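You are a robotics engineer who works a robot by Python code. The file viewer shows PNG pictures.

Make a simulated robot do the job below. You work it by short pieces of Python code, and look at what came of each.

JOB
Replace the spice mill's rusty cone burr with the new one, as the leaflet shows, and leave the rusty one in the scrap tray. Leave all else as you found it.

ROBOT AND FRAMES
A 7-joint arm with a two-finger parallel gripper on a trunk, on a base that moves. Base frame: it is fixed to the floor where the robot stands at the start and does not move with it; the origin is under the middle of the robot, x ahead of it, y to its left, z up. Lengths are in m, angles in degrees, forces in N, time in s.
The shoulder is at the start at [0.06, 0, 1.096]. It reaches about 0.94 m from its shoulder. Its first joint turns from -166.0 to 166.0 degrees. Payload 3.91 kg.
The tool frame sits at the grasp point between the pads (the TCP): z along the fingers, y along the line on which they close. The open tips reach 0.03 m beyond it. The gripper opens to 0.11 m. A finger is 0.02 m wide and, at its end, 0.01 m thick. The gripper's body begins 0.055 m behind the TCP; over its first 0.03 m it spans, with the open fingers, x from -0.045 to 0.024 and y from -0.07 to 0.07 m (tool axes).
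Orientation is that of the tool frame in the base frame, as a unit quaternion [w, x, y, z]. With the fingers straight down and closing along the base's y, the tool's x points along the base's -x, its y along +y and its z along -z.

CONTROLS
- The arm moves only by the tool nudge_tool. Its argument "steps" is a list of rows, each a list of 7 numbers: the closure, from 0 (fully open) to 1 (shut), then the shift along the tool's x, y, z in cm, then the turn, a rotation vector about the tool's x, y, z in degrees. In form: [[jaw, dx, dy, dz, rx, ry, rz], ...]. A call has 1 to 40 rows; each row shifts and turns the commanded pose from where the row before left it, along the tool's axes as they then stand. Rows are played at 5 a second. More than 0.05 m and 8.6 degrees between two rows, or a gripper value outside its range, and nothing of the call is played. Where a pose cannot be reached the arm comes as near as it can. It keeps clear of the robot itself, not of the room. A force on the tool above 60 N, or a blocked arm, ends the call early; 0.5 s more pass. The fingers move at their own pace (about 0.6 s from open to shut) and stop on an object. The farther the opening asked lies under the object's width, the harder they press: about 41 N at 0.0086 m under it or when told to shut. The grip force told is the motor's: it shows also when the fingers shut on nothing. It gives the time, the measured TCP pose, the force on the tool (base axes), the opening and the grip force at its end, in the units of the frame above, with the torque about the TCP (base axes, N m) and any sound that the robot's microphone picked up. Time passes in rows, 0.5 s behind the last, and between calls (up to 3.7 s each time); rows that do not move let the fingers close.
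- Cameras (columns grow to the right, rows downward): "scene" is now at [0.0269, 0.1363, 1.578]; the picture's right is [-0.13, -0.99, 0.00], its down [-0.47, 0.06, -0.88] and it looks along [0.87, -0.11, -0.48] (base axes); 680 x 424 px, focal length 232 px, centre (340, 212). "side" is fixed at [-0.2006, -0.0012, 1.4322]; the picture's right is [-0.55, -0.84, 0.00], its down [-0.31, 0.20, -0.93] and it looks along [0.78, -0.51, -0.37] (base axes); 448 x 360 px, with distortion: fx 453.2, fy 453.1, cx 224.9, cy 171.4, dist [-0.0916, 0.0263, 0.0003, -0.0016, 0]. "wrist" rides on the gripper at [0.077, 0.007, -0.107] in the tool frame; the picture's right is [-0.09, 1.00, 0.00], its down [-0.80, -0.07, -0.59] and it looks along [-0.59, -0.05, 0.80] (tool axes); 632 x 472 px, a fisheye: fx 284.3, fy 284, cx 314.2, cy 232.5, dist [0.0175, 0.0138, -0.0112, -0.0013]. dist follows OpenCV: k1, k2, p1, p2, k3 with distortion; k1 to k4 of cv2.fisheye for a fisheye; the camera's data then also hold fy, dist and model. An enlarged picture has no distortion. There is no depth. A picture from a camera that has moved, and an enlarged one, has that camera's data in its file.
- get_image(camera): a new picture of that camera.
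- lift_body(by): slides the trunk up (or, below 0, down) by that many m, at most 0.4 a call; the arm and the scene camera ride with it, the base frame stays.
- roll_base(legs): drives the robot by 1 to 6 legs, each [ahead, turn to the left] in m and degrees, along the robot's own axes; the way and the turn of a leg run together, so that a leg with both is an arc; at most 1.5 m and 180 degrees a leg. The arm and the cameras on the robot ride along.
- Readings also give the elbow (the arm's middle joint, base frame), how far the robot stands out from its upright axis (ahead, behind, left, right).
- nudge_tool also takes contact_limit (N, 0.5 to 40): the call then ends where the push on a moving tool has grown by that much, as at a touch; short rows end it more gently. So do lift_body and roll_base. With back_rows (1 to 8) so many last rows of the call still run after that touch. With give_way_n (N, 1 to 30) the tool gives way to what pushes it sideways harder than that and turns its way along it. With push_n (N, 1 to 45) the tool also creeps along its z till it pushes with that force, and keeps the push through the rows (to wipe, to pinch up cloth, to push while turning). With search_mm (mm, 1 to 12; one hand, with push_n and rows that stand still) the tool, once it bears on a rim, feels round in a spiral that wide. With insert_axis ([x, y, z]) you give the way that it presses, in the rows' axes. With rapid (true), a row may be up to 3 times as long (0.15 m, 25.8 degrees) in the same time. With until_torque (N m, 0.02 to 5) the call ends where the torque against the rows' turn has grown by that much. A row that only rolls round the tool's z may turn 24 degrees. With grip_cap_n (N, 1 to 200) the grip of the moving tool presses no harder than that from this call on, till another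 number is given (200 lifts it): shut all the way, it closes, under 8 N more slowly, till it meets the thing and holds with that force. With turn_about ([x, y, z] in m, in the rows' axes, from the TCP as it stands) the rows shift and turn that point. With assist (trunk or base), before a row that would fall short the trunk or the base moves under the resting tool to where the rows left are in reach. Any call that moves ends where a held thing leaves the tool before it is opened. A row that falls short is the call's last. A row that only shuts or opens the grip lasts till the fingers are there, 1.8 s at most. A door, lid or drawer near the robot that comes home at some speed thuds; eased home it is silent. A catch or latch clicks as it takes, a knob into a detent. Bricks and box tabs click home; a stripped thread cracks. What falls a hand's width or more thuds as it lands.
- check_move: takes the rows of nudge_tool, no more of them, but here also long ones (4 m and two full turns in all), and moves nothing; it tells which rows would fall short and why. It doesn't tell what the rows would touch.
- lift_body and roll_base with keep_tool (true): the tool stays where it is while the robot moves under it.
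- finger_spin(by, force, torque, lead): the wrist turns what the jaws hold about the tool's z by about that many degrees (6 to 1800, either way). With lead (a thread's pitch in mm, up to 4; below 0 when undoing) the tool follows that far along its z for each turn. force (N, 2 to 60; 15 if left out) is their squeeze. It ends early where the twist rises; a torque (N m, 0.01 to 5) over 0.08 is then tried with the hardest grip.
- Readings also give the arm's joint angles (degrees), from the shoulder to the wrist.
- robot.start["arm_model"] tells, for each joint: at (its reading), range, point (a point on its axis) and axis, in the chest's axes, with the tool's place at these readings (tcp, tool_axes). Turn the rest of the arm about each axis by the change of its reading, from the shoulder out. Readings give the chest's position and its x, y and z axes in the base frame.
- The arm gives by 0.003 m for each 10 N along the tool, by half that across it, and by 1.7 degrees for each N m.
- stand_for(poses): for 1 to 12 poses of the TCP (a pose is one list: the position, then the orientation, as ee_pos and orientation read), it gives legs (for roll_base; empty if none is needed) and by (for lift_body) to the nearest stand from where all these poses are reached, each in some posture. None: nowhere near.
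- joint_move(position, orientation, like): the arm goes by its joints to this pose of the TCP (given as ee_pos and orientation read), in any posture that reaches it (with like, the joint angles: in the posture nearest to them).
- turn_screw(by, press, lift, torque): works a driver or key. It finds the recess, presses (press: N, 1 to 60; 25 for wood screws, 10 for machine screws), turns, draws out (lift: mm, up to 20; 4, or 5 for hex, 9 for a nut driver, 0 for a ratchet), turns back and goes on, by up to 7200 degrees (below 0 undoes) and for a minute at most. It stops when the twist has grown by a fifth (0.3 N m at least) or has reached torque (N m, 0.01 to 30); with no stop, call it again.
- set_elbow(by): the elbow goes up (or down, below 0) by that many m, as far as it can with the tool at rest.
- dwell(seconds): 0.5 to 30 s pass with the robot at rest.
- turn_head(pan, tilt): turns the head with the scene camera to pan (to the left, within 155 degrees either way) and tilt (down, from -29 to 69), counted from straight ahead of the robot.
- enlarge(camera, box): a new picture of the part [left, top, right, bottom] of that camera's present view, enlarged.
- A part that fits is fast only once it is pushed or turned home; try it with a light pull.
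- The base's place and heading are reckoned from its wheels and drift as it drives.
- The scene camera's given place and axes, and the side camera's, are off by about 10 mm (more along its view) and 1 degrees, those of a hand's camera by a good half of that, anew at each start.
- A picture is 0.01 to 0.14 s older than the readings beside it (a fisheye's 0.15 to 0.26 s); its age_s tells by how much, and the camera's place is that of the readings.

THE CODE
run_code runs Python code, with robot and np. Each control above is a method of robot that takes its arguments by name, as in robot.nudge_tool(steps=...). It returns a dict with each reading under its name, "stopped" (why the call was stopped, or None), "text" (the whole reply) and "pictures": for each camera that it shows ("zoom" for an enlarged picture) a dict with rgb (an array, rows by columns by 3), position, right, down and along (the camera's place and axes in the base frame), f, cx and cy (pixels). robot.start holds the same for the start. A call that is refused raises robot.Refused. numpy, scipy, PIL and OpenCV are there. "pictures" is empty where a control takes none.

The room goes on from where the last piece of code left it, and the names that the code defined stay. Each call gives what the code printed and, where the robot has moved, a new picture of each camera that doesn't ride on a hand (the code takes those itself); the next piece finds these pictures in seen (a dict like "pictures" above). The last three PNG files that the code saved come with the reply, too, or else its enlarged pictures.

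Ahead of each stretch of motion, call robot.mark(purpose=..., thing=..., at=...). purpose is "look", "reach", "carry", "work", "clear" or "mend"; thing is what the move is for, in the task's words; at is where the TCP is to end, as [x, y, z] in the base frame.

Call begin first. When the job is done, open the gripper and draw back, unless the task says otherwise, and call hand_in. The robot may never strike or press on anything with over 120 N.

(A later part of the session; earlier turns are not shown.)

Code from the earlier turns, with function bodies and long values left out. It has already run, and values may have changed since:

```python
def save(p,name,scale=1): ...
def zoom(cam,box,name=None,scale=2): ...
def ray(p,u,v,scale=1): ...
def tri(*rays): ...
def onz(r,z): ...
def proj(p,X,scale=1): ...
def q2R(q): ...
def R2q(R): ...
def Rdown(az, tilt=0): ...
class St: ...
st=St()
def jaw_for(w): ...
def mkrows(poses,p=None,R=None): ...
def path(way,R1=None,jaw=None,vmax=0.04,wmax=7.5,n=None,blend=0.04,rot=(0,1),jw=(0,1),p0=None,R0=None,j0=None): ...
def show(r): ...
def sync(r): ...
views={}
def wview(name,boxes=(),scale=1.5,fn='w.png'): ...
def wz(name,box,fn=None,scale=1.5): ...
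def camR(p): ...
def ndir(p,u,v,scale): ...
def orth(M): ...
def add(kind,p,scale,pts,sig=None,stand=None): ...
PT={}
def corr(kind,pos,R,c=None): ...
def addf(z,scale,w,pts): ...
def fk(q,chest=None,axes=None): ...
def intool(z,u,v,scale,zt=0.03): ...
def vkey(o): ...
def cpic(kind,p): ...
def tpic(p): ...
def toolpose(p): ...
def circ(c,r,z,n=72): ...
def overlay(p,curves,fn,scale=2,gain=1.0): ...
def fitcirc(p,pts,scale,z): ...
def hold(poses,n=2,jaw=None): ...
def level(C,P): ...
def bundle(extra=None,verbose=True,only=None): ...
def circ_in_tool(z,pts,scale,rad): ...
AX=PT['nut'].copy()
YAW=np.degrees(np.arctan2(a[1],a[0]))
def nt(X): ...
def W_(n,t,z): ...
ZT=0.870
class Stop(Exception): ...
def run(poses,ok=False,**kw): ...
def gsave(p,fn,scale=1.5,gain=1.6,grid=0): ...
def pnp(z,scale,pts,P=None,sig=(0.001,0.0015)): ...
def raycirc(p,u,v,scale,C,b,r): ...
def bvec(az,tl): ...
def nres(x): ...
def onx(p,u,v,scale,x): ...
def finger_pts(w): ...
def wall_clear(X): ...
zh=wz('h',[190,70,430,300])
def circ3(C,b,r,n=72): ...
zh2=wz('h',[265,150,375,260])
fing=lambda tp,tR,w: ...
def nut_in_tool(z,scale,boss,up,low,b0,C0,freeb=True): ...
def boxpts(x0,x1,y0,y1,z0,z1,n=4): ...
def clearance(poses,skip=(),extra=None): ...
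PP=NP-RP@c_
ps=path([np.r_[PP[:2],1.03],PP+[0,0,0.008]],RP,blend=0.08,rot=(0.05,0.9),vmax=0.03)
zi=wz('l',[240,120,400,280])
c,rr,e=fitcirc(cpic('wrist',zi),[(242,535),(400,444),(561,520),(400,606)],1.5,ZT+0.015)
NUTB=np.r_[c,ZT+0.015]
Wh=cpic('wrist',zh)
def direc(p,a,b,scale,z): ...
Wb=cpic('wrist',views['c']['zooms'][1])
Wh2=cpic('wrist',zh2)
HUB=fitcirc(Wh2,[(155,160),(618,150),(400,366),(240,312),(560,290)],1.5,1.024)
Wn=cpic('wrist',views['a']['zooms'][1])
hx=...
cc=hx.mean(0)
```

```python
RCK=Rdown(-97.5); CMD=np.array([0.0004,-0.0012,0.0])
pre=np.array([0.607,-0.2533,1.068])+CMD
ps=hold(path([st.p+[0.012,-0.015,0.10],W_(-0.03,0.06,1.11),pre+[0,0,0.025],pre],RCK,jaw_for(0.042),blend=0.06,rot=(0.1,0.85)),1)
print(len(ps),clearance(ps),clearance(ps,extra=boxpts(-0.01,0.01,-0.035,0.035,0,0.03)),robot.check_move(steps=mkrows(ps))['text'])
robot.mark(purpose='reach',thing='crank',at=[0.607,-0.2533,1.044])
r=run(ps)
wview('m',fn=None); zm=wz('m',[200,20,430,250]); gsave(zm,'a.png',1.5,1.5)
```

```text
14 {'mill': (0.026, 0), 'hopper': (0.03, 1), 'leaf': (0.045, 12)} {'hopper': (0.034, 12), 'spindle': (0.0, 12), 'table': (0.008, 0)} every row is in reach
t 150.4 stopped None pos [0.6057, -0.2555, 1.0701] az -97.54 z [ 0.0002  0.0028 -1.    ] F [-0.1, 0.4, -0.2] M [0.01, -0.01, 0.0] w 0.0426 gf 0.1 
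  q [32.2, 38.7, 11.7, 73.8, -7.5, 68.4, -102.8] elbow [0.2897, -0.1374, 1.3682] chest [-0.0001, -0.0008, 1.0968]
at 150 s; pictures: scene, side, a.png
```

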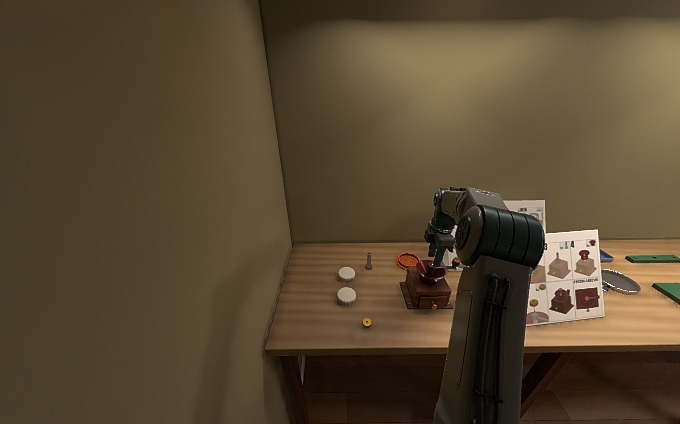

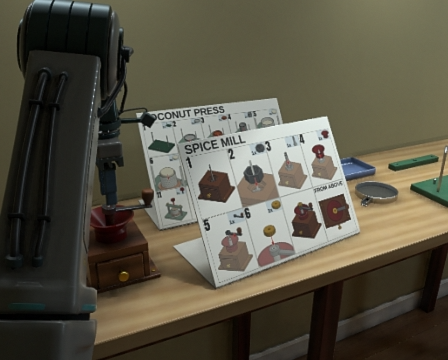

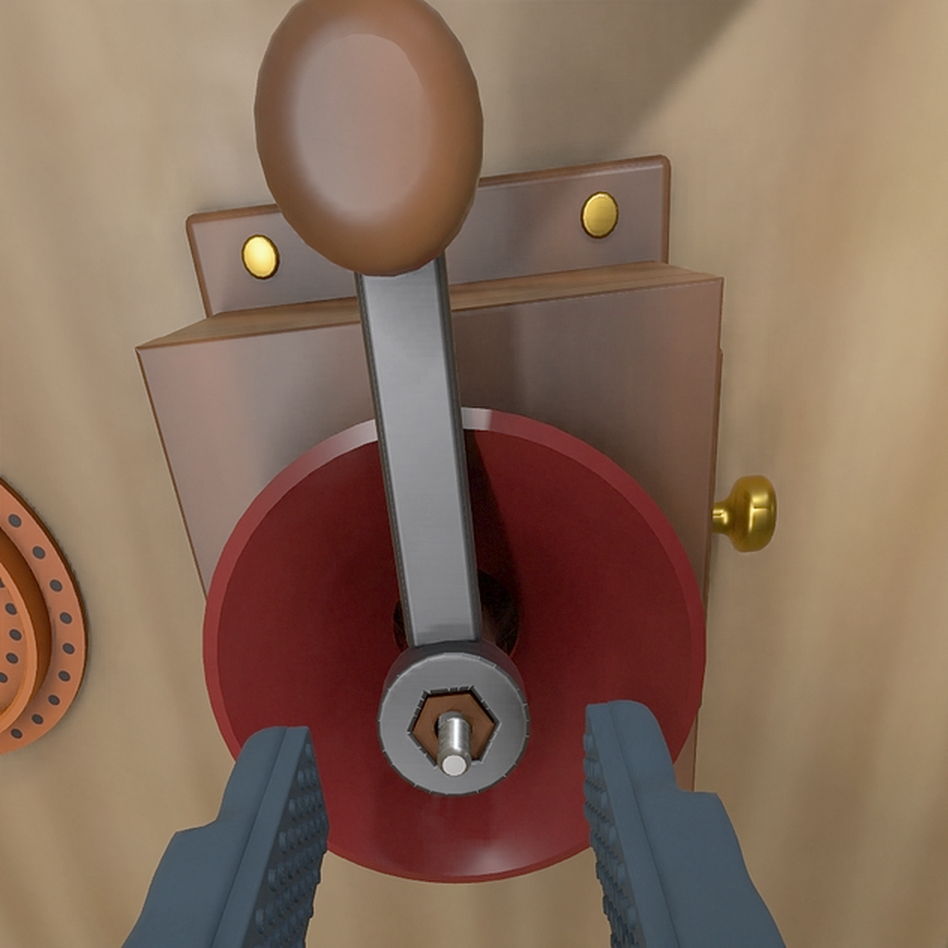

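```python
pnp(zm,1.5,dict(screwBR=(260,257),screwFR=(600,215),BRtop=(135,348),FRtop=(724,277),tip=(454,765)))
tp,tR=toolpose(zm); Wm=cpic('wrist',zm)
hc,hr,e=fitcirc(Wm,[(377,722),(530,730),(455,795),(455,653)],1.5,1.0243); print(hc,hr,e,'tool',tp,'cmd',st.p,tR[:,2])
g=st.p+(np.r_[hc,1.0442]-tp); print(g)
r=run(path([np.r_[g[:2],st.p[2]-0.01],g],jaw=jaw_for(0.038),vmax=0.012,blend=0.008))
r=run(hold([(st.p,st.R,1.0)],3),grip_cap_n=40)
wview('n',fn=None); zn=wz('n',[200,20,430,250]); gsave(zn,'a.png',1.5,1.5)
sn=zoom('side',[88,170,160,230],'c.png',2.5)
```

```text
pnp [-0.2   1.57 -0.04] [0.03 0.06 0.11] res [0.9 1.2 0.6 0.7 1. ]
[ 0.607  -0.2531] 0.014154581804370464 0.00018285231434913424 tool [ 0.6069 -0.2544  1.0715] cmd [ 0.6074 -0.2545  1.068 ] [ 0.0022  0.0073 -1.    ]
[ 0.6075 -0.2532  1.0407]
t 151.7 stopped None pos [0.6056, -0.2538, 1.0418] az -97.70 z [ 0.0017  0.0041 -1.    ] F [0.1, -0.5, -1.3] M [-0.02, 0.01, -0.02] w 0.0377 gf 0.1 
  q [32.0, 39.9, 11.4, 76.5, -7.8, 64.5, -102.1] elbow [0.2946, -0.1375, 1.3624] chest [-0.0, -0.0008, 1.0968]
t 152.8 stopped None pos [0.6061, -0.2535, 1.0415] az -97.70 z [-0.0009  0.0072 -1.    ] F [1.4, -0.1, -0.3] M [0.02, 0.0, 0.01] w 0.0271 gf 41.4 
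  q [32.1, 39.9, 11.5, 76.4, -7.7, 64.4, -102.2] elbow [0.2946, -0.1375, 1.3624] chest [0.0001, -0.0008, 1.0968]
at 153 s; pictures: scene, side, a.png, c.png
```

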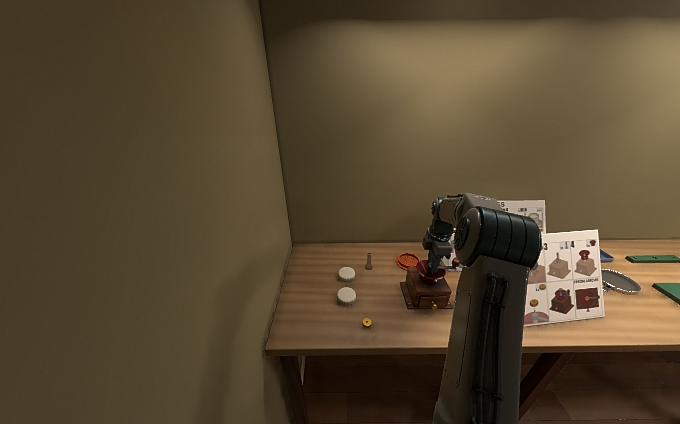

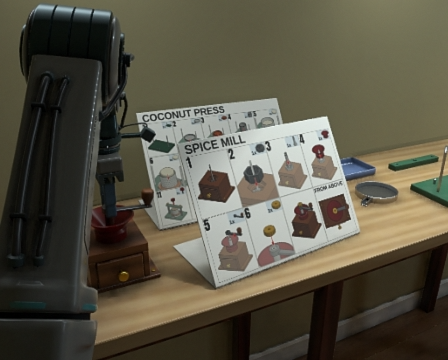

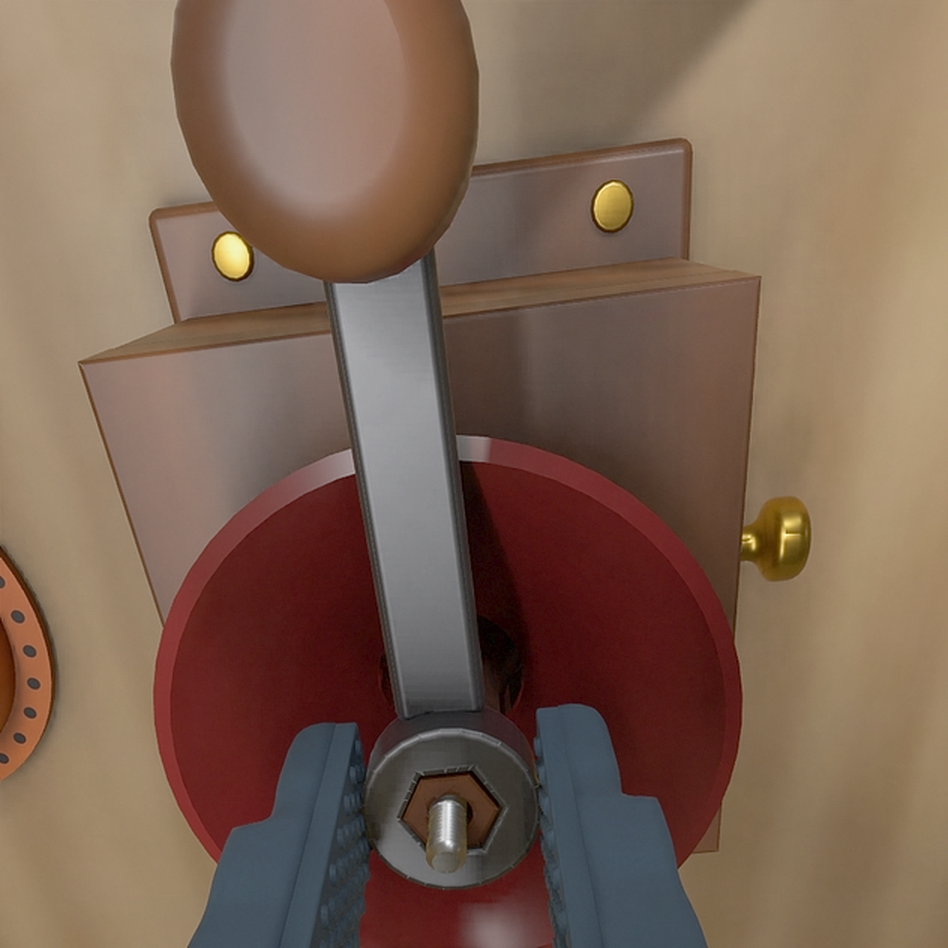

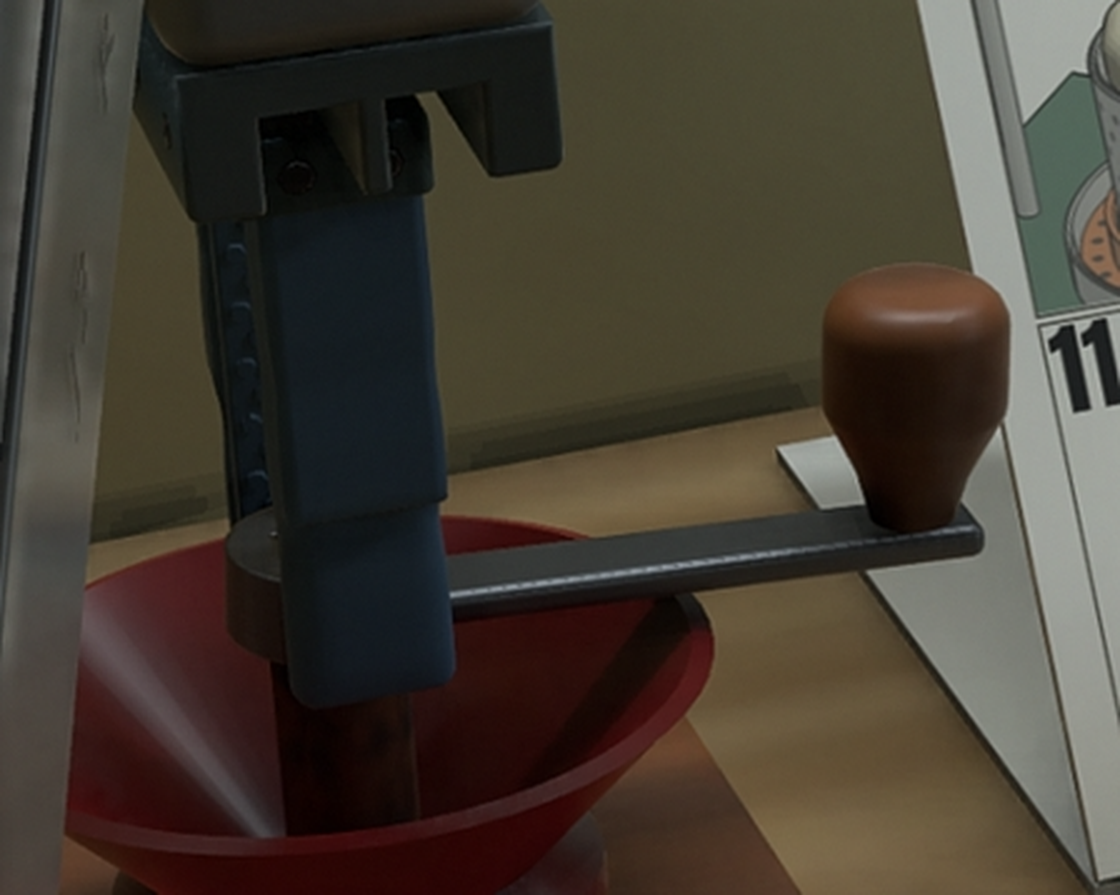

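```python
pnp(zn,1.5,dict(screwBR=(233,256),screwFR=(612,206),BRtop=(79,363),FRtop=(762,276),tip=(446,861)))
tp,tR=toolpose(zn); print('tool',tp,'cmd',st.p,tR[:,2])
hc,hr,e=fitcirc(cpic('wrist',zn),[(365,810),(537,800),(452,889),(447,729)],1.5,1.0243); HUBT=tR.T@(np.r_[hc,1.0246]-tp); print('hub top in tool',HUBT,hr)
CRP=W_(-0.135,0.145,ZT+0.031)
robot.mark(purpose='carry',thing='crank',at=list(CRP))
r=run(path([st.p+[0,0,0.038]],n=6),contact_limit=10)
wview('o',fn=None); zo=wz('o',[200,20,430,250]); gsave(zo,'a.png',1.5,1.5)
sn=zoom('side',[88,170,160,230],'c.png',2.5)
```

```text
pnp [ 1.5  -0.18  0.2 ] [ 0.05  0.03 -0.02] res [0.4 1.1 0.3 0.9 0.4]
tool [ 0.6065 -0.2529  1.0412] cmd [ 0.6075 -0.2532  1.0407] [ 0.0029  0.0085 -1.    ]
hub top in tool [-0.0005  0.      0.0166] 0.014052592015257964
t 154.9 stopped None pos [0.6047, -0.2534, 1.0805] az -97.70 z [-0.0009  0.0072 -1.    ] F [0.9, 0.0, -1.0] M [0.06, 0.01, -0.03] w 0.0271 gf 41.1 
  q [32.2, 37.8, 11.8, 73.6, -7.3, 69.5, -102.5] elbow [0.2864, -0.13, 1.375] chest [0.0001, -0.0009, 1.0968]
at 155 s; pictures: scene, side, a.png, c.png
```

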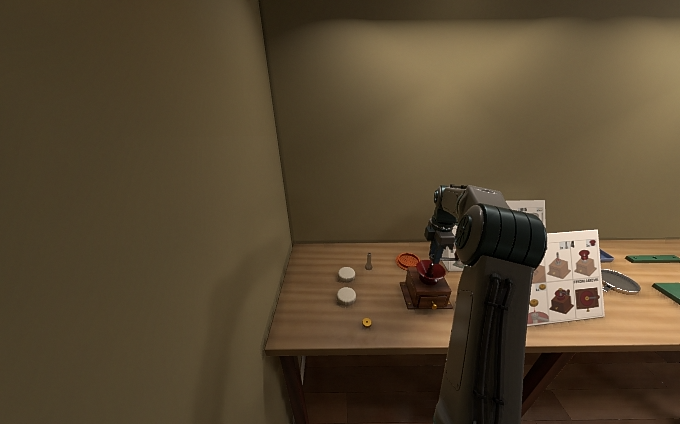

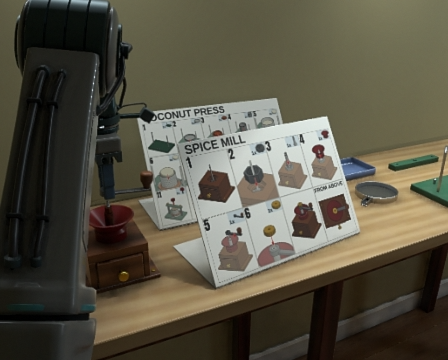

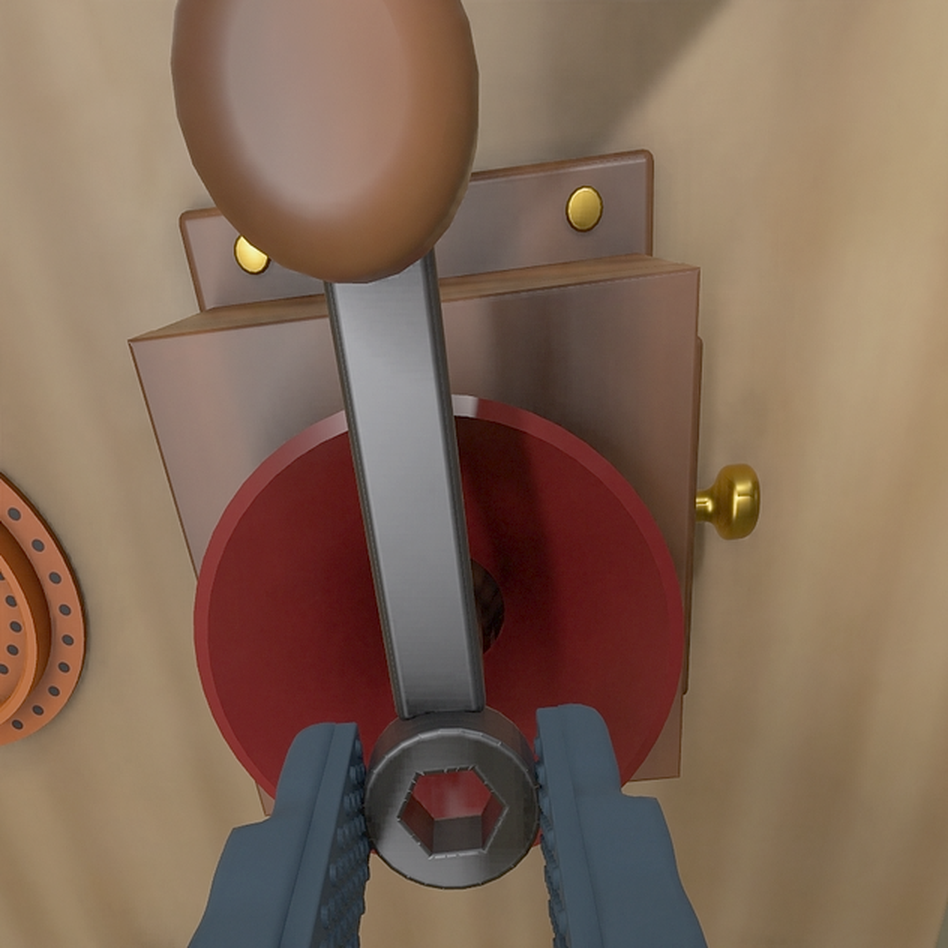

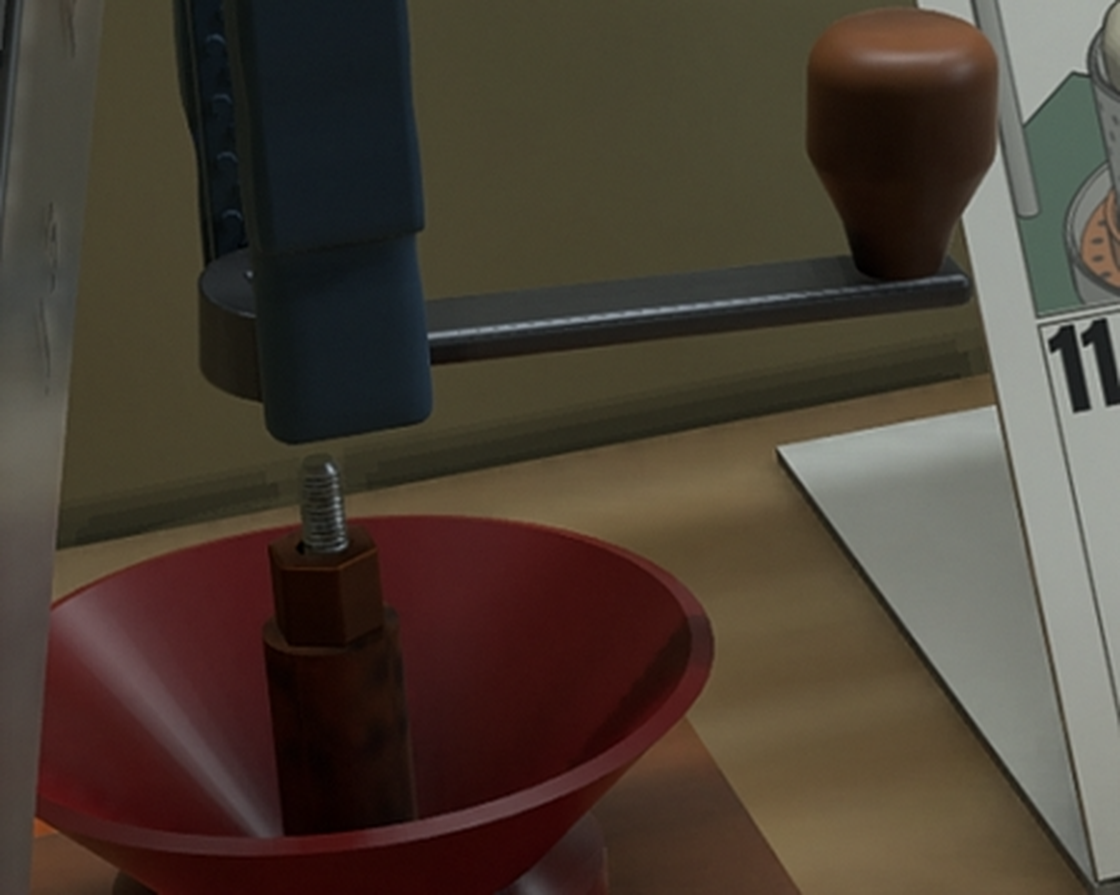

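```python
CRP=W_(-0.135,0.145,ZT+0.030)
ps=path([np.r_[CRP[:2],1.072],CRP+[0,0,0.007]],blend=0.07)
crank=boxpts(-0.014,0.095,-0.025,0.025,-0.01,0.03)
print(len(ps),clearance(ps,skip=['knob']),clearance(ps,skip=['knob'],extra=crank))
r=run(ps)
r=run([(st.p+[0,0,-0.002*(i+1)],st.R,1.0) for i in range(6)],contact_limit=2.5,ok=True)
```

```text
12 {} {'dknob': (0.043, 11), 'hopper': (0.042, 3), 'spindle': (0.008, 1), 'table': (0.007, 11)}
t 157.7 stopped None pos [0.4878, -0.0918, 0.9113] az -97.70 z [-0.0009  0.0072 -1.    ] F [-0.1, -0.4, -0.3] M [0.07, -0.02, -0.03] w 0.0271 gf 40.9 
  q [21.8, 32.1, 11.5, 118.6, -11.4, 30.3, -84.4] elbow [0.2809, -0.0799, 1.3997] chest [0.0001, -0.0008, 1.0968]
["joints allow a turn about the tool's z of: [320.0, -130.0]", "stopped in row 5: the force on the tool changed by as much as was asked; the commanded pose now lies on the row's line, as far along as the tool got"]
t 159.2 stopped stopped in row 5: the force on the tool changed by as much as was asked; the commanded pose now lies on the row's line, as far along as the tool got pos [0.4877, -0.0933, 0.904] az -97.70 z [ 0.0002  0.0028 -1.    ] F [-0.6, 0.5, -0.5] M [0.07, -0.01, -0.02] w 0.0271 gf 41.5 
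  q [21.3, 32.9, 11.0, 118.8, -11.9, 29.4, -83.8] elbow [0.2852, -0.0778, 1.3992] chest [0.0001, -0.0008, 1.0967]
at 159 s; pictures: scene, side
```

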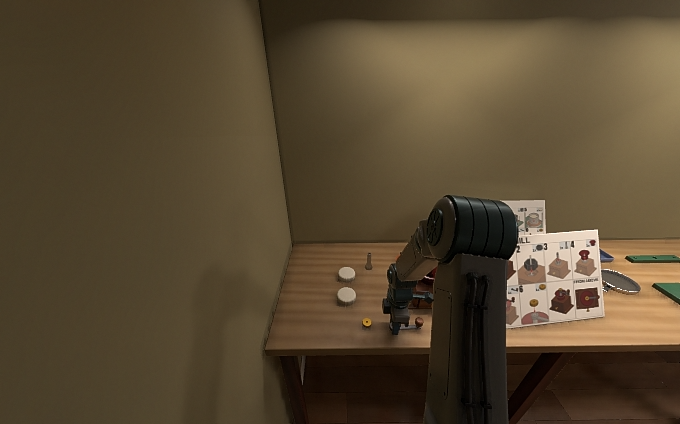

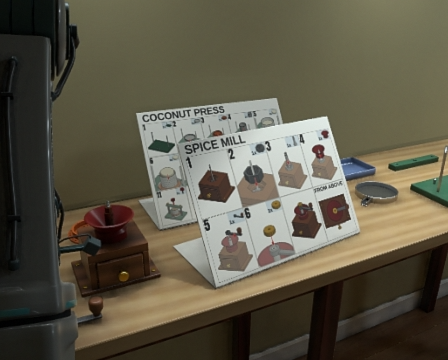

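```python
wview('p',fn='w.png'); zp=wz('p',[230,130,400,300]); gsave(zp,'a.png',1.5,1.5)
sc=zoom('scene',[378,305,430,342]); gsave(sc,'c.png',1.5,1.5)
print(fk(st.r['joint angles'],st.r['chest position'])[0],toolpose(zp)[0])
```

```text
[ 0.4872 -0.0926  0.9037] [ 0.4894 -0.0913  0.9032]
at 159 s; pictures: w.png, a.png, c.png
```

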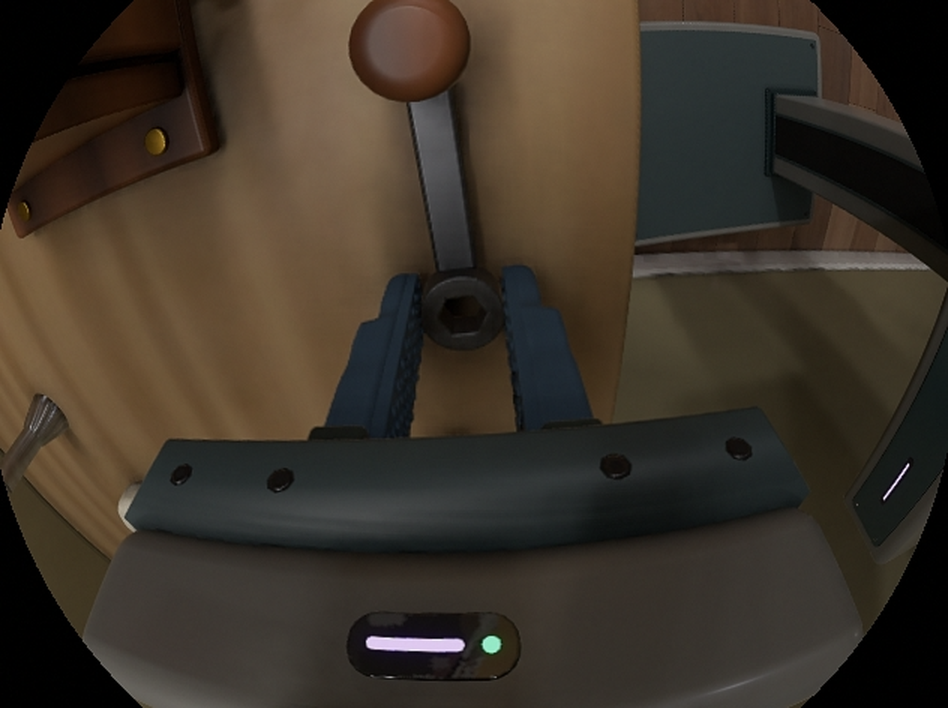

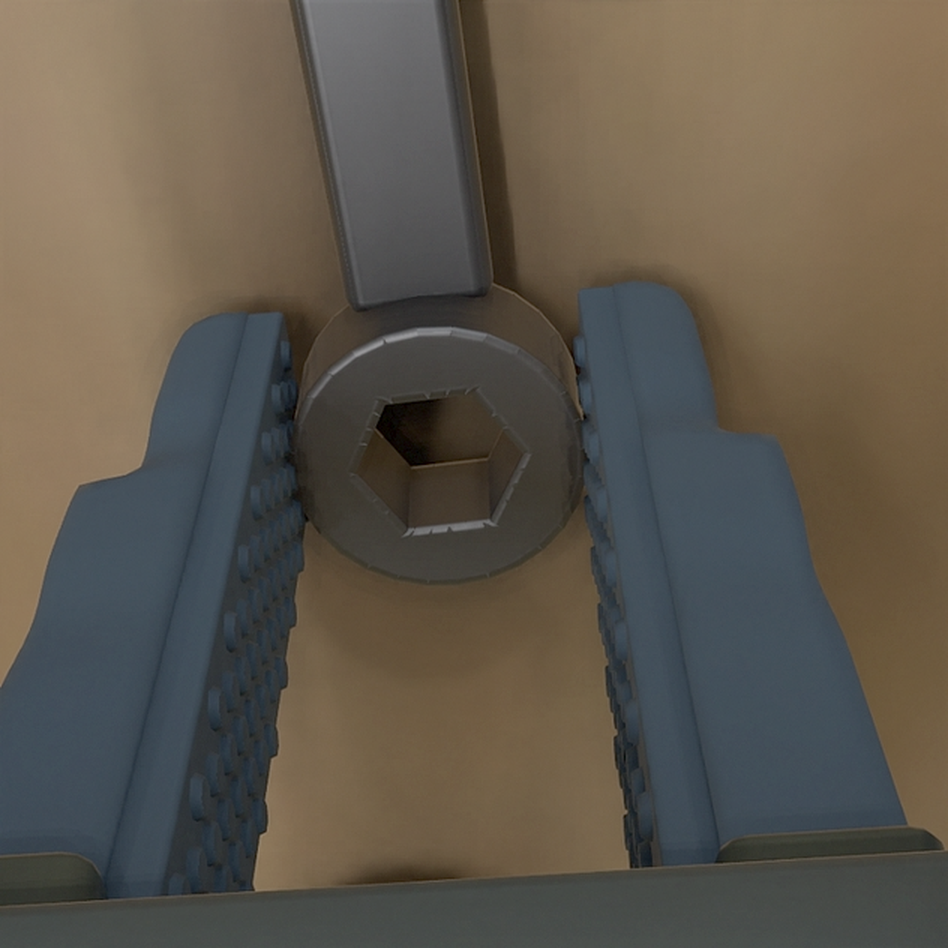

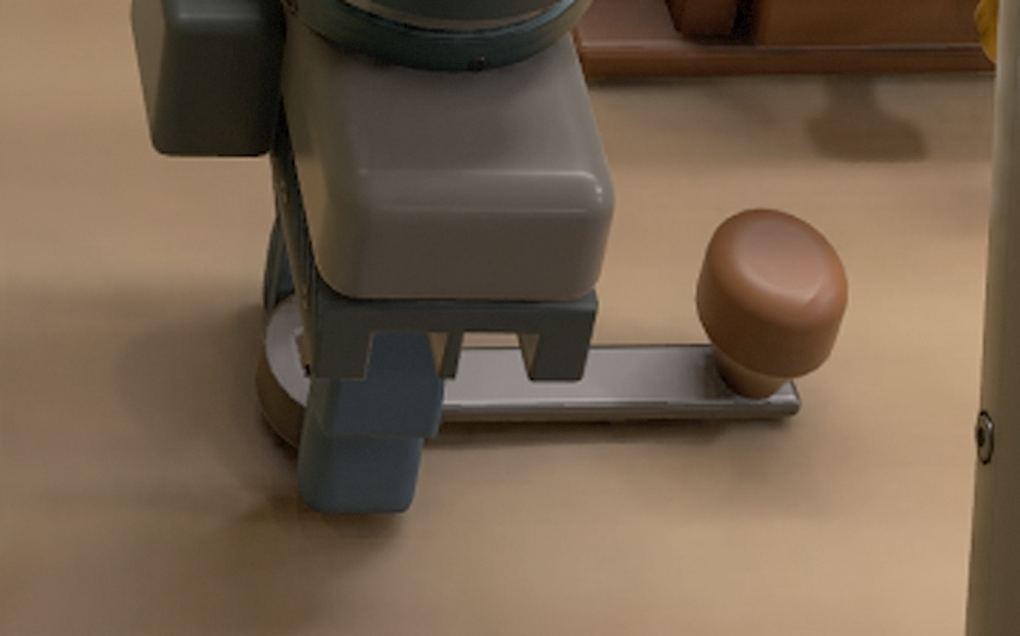

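```python
pnp(views['p']['pic'],1.5,dict(screwFL=(156,141),screwBL=(26,211)),sig=(0.002,0.001))
print(toolpose(zp)[0])
zq=wz('p',[0,70,160,170]); gsave(zq,'a.png',1.5,1.5)
```

```text
pnp [ 2.95  1.69 -0.57] [-0.   -0.02  0.02] res [1.1 1.5]
[ 0.4868 -0.0897  0.9047]
at 159 s; pictures: a.png
```

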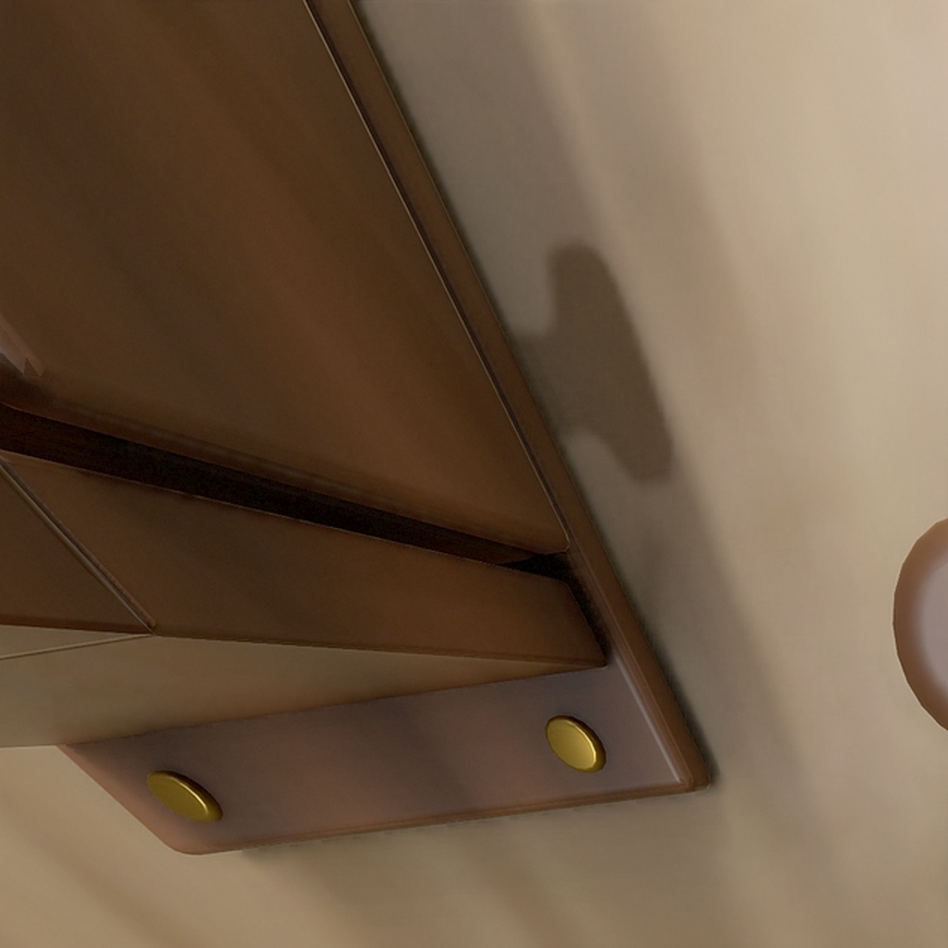

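```python
ZT=0.872
robot.mark(purpose='clear',thing='crank',at=list(st.p+[0,0,0.05]))
r=run([(st.p+[0,0,-0.0015],st.R,1.0)]+[(st.p+[0,0,-0.0015],st.R,jaw_for(0.042))]*3)
wview('q',fn=None); zq=wz('q',[200,0,430,250]); gsave(zq,'b.png',1.5,1.5)
pre=np.array([AX[0],AX[1],1.052]); RH=Rdown(YAW-90)
ps=hold(path([st.p+[0,0,0.14],W_(-0.03,0.035,1.095),pre+[0,0,0.02],pre],RH,0.0,blend=0.07,jw=(0.15,0.6)),2)
f2=np.r_[boxpts(-0.01,0.01,0.05,0.07,0,0.03),boxpts(-0.01,0.01,-0.07,-0.05,0,0.03)]
print(len(ps),clearance(ps,skip=['knob']),clearance(ps,skip=['knob'],extra=f2))
```

```text
t 160.3 stopped None pos [0.4874, -0.0917, 0.9013] az -97.70 z [ 0.0002  0.0028 -1.    ] F [-1.3, -0.7, -0.6] M [-0.02, -0.01, 0.02] w 0.042 gf 0.1 
  q [21.2, 33.2, 10.9, 118.8, -12.0, 29.1, -83.7] elbow [0.2835, -0.0784, 1.3916] chest [-0.0, -0.0008, 1.0968]
14 {'leaf': (0.043, 11)} {'hopper': (0.018, 11), 'spindle': (0.025, 8), 'table': (0.009, 0)}
at 160 s; pictures: scene, side, b.png
```

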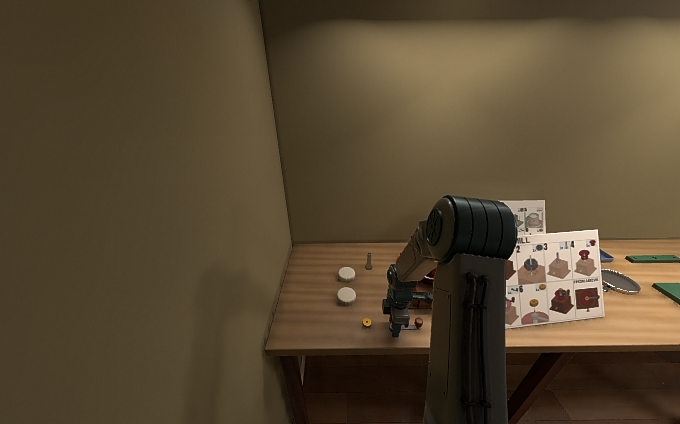

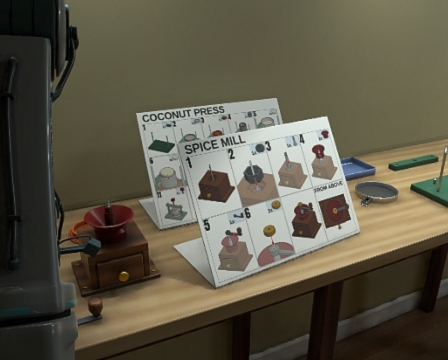

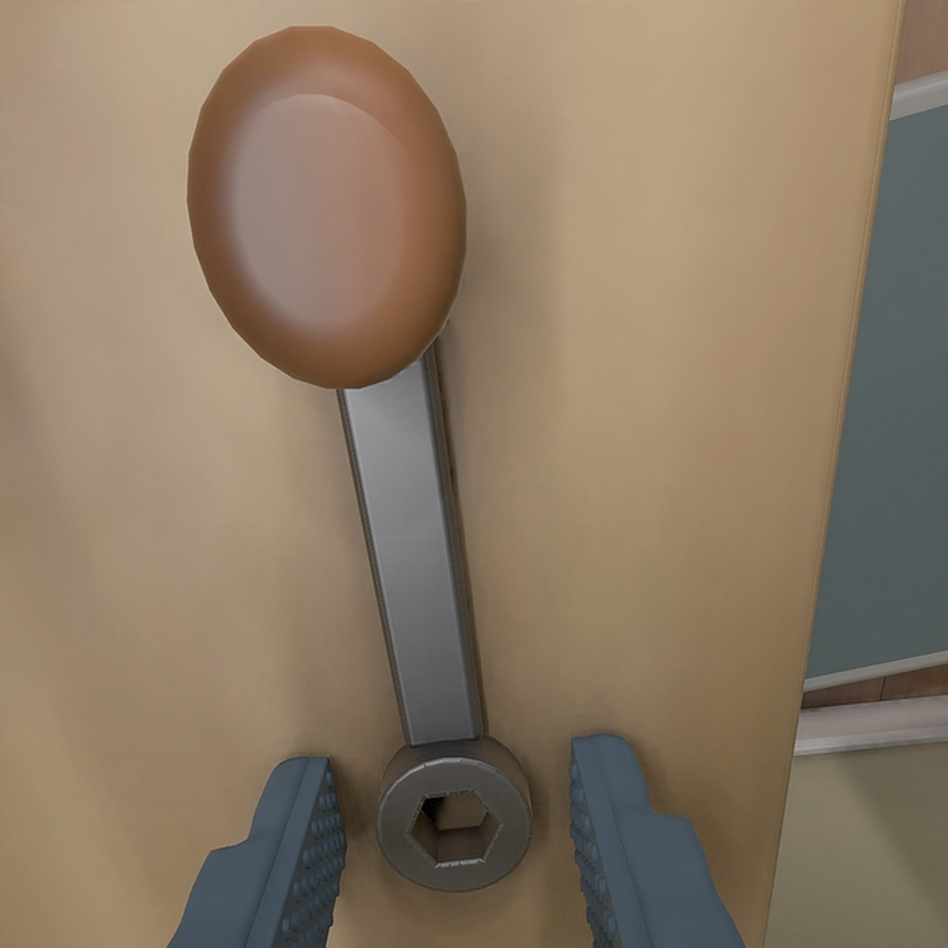

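```python
robot.mark(purpose='reach',thing='hopper',at=[AX[0],AX[1],1.018])
r=run(ps)
wview('r',fn='w.png'); zm=wz('r',[180,20,450,290]); gsave(zm,'a.png',1.5,1.5)
```

```text
t 163.2 stopped None pos [0.605, -0.2523, 1.0501] az -96.16 z [-0.0013  0.0015 -1.    ] F [-0.3, -0.4, -0.1] M [-0.01, 0.0, 0.02] w 0.1098 gf 0.1 
  q [32.5, 39.4, 12.6, 76.1, -8.7, 65.5, -102.7] elbow [0.2896, -0.1381, 1.3671] chest [-0.0, -0.0008, 1.0968]
at 163 s; pictures: scene, side, w.png, a.png
```

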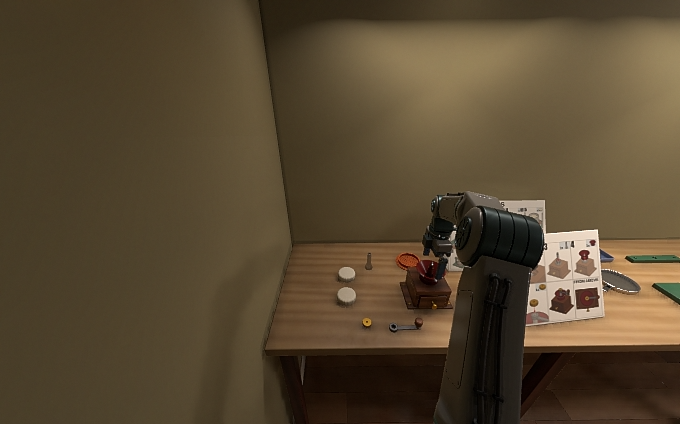

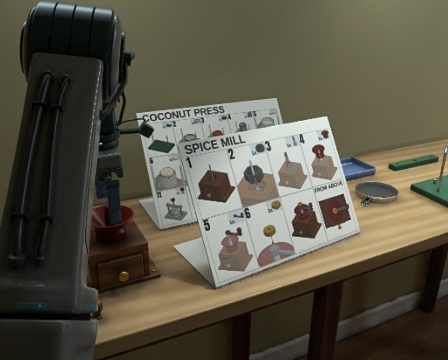

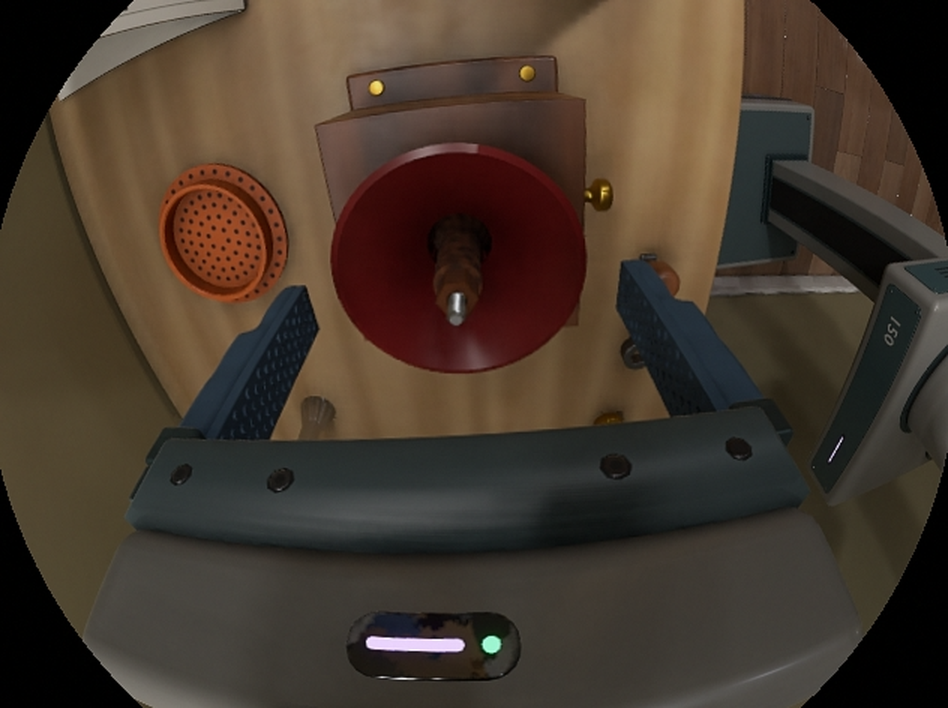

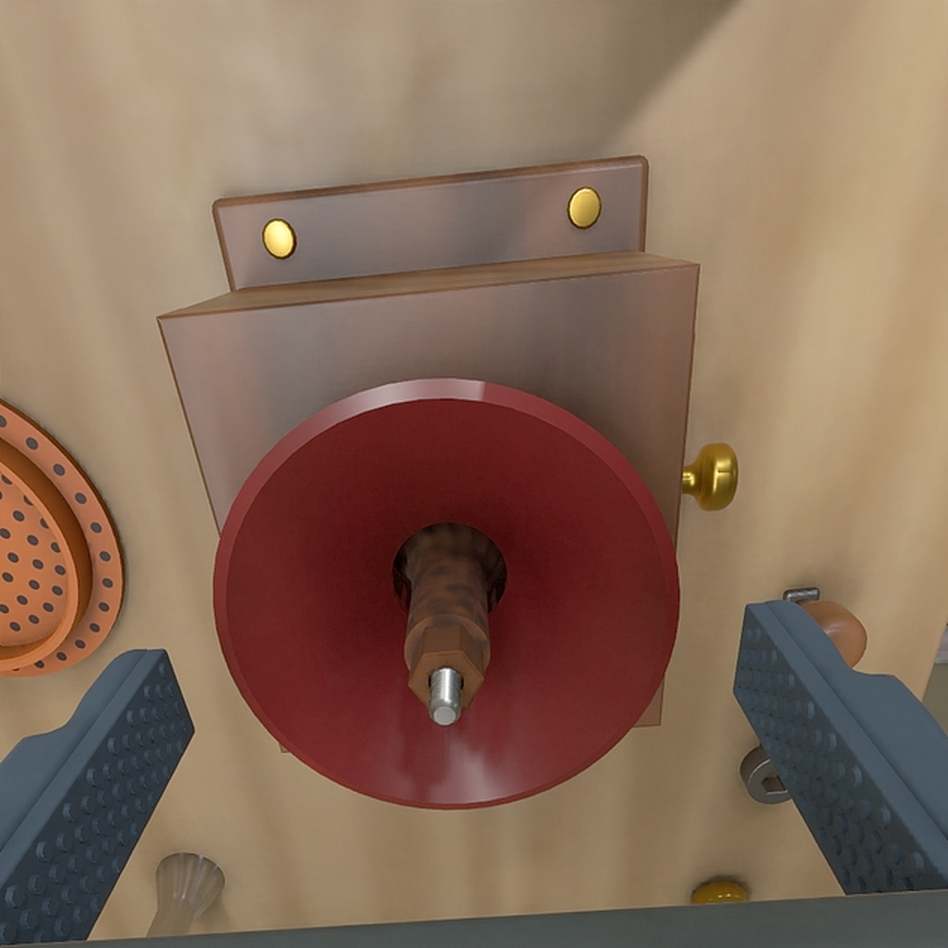

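```python
pnp(zm,1.5,dict(screwBR=(279.5,238.5),screwFR=(585,207),BRtop=(157,318),FRtop=(700,264),FLtop=(661,725),tip=(444,716)))
tp,tR=toolpose(zm); Wm=cpic('wrist',zm)
hc,hr,e=fitcirc(Wm,[(213,595),(445,378),(680,590),(465,809),(290,755),(620,745)],1.5,1.0035); print(hc,hr,e,'tool',tp,'cmd',st.p,tR[:,2])
g=st.p+(np.r_[hc,1.017]-tp); print(g)
r=run(path([np.r_[g[:2],st.p[2]-0.01],g],vmax=0.012,blend=0.008))
r=run(hold([(st.p,st.R,1.0)],3),grip_cap_n=20)
wview('s',fn=None); zn=wz('s',[160,20,470,330]); gsave(zn,'a.png',1.5,1.5)
sn=zoom('side',[80,175,160,245],'c.png',2.5)
```

```text
pnp [2.19 0.07 0.36] [0.03 0.04 0.  ] res [0.3 0.4 0.5 0.8 0.7 0.2]
[ 0.6072 -0.2518] 0.05042589844261668 0.00048365444567842475 tool [ 0.6054 -0.2517  1.0498] cmd [ 0.607 -0.252  1.052] [ 0.0004  0.0043 -1.    ]
[ 0.6088 -0.2521  1.0192]
t 164.8 stopped None pos [0.6081, -0.2509, 1.018] az -96.16 z [-0.0013  0.0015 -1.    ] F [-0.7, -0.4, 0.6] M [-0.02, -0.05, -0.01] w 0.1098 gf 0.0 
  q [32.2, 41.6, 12.3, 77.7, -9.2, 61.8, -102.1] elbow [0.3002, -0.1405, 1.3563] chest [-0.0, -0.0008, 1.0968]
t 166.4 stopped None pos [0.6075, -0.2514, 1.0181] az -96.32 z [-0.0042  0.0016 -1.    ] F [-2.7, 0.6, 0.9] M [0.04, 0.32, -0.05] w 0.0992 gf 19.9 
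  q [32.2, 41.6, 12.3, 77.8, -9.2, 61.8, -102.2] elbow [0.3002, -0.1405, 1.3563] chest [-0.0003, -0.0008, 1.0968]
at 166 s; pictures: scene, side, a.png, c.png
```

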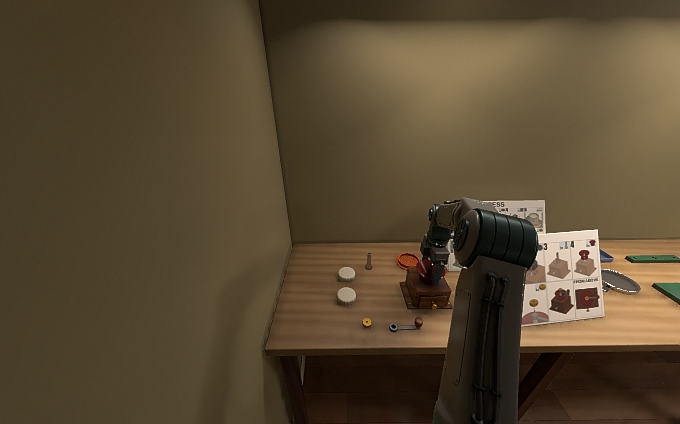

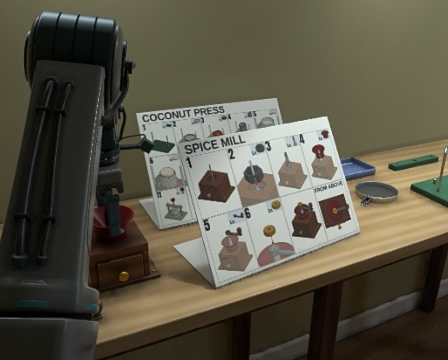

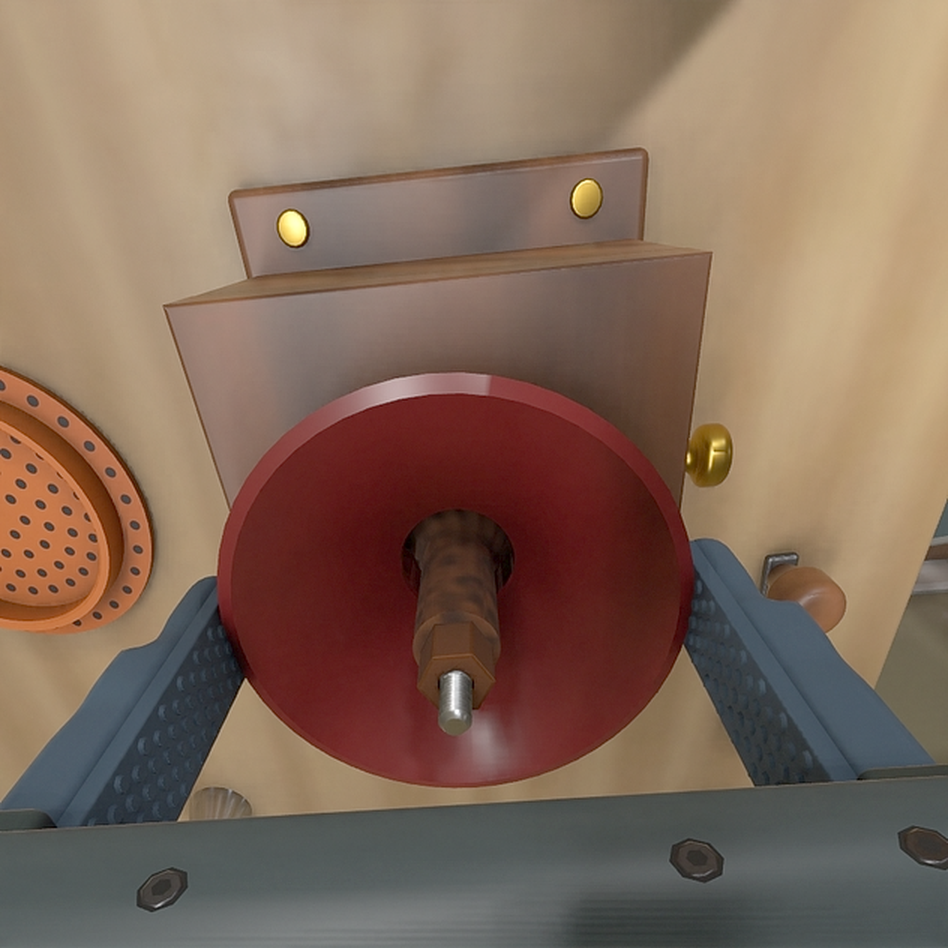

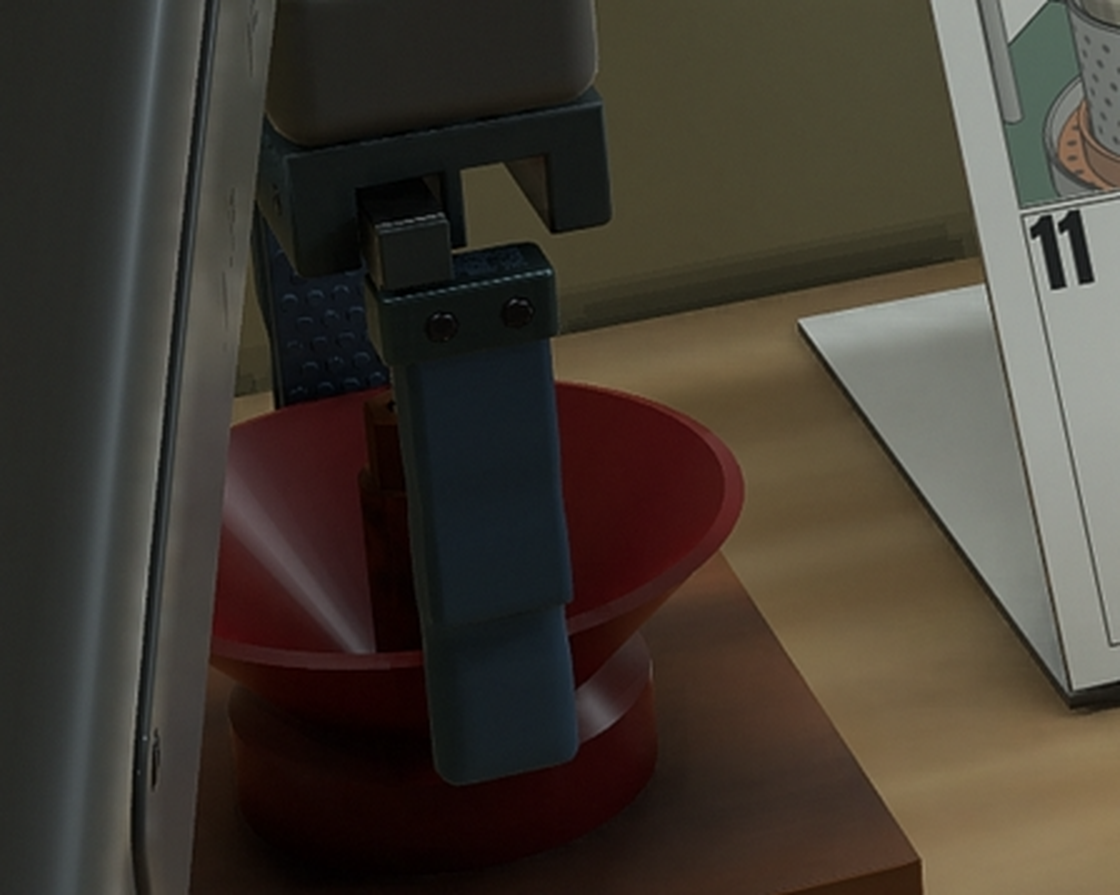

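```python
pnp(zn,1.5,dict(screwBR=(293,228),screwFR=(586.5,198.5),BRtop=(163,306),FRtop=(713,252),tip=(455,724)))
tp,tR=toolpose(zn); print('tool',tp,'cmd',st.p,tR[:,2]); HOPT=tR.T@(np.r_[hc,1.0035]-tp); print('rim centre in tool',HOPT); HOP_R=tR.copy()
HP=W_(0.0,0.17,ZT+(tp[2]-0.9575))
robot.mark(purpose='carry',thing='hopper',at=list(HP))
b=st.p+[-0.0005,0,0]
r=run([(b+[0,0,z_],st.R,1.0) for z_ in(0.001,0.004,0.008,0.013,0.018)],contact_limit=12)
sn=zoom('side',[80,175,160,245],'b.png',2.5)
```

```text
pnp [ 0.57 -0.08 -0.68] [ 0.06  0.04 -0.05] res [0.2 0.9 0.8 1.3 0.8]
tool [ 0.6076 -0.2498  1.0174] cmd [ 0.6088 -0.2521  1.0192] [-0.0027  0.0013 -1.    ]
rim centre in tool [0.0021 0.0002 0.0139]
t 167.8 stopped None pos [0.6067, -0.2523, 1.0358] az -96.49 z [ 0.0056 -0.0003 -1.    ] F [0.6, -0.4, -1.7] M [-0.01, -0.03, 0.0] w 0.0992 gf 19.5 
  q [32.5, 40.2, 12.6, 77.2, -8.9, 63.4, -102.4] elbow [0.2967, -0.1395, 1.3645] chest [0.0001, -0.0009, 1.0967]
at 168 s; pictures: scene, side, b.png
```

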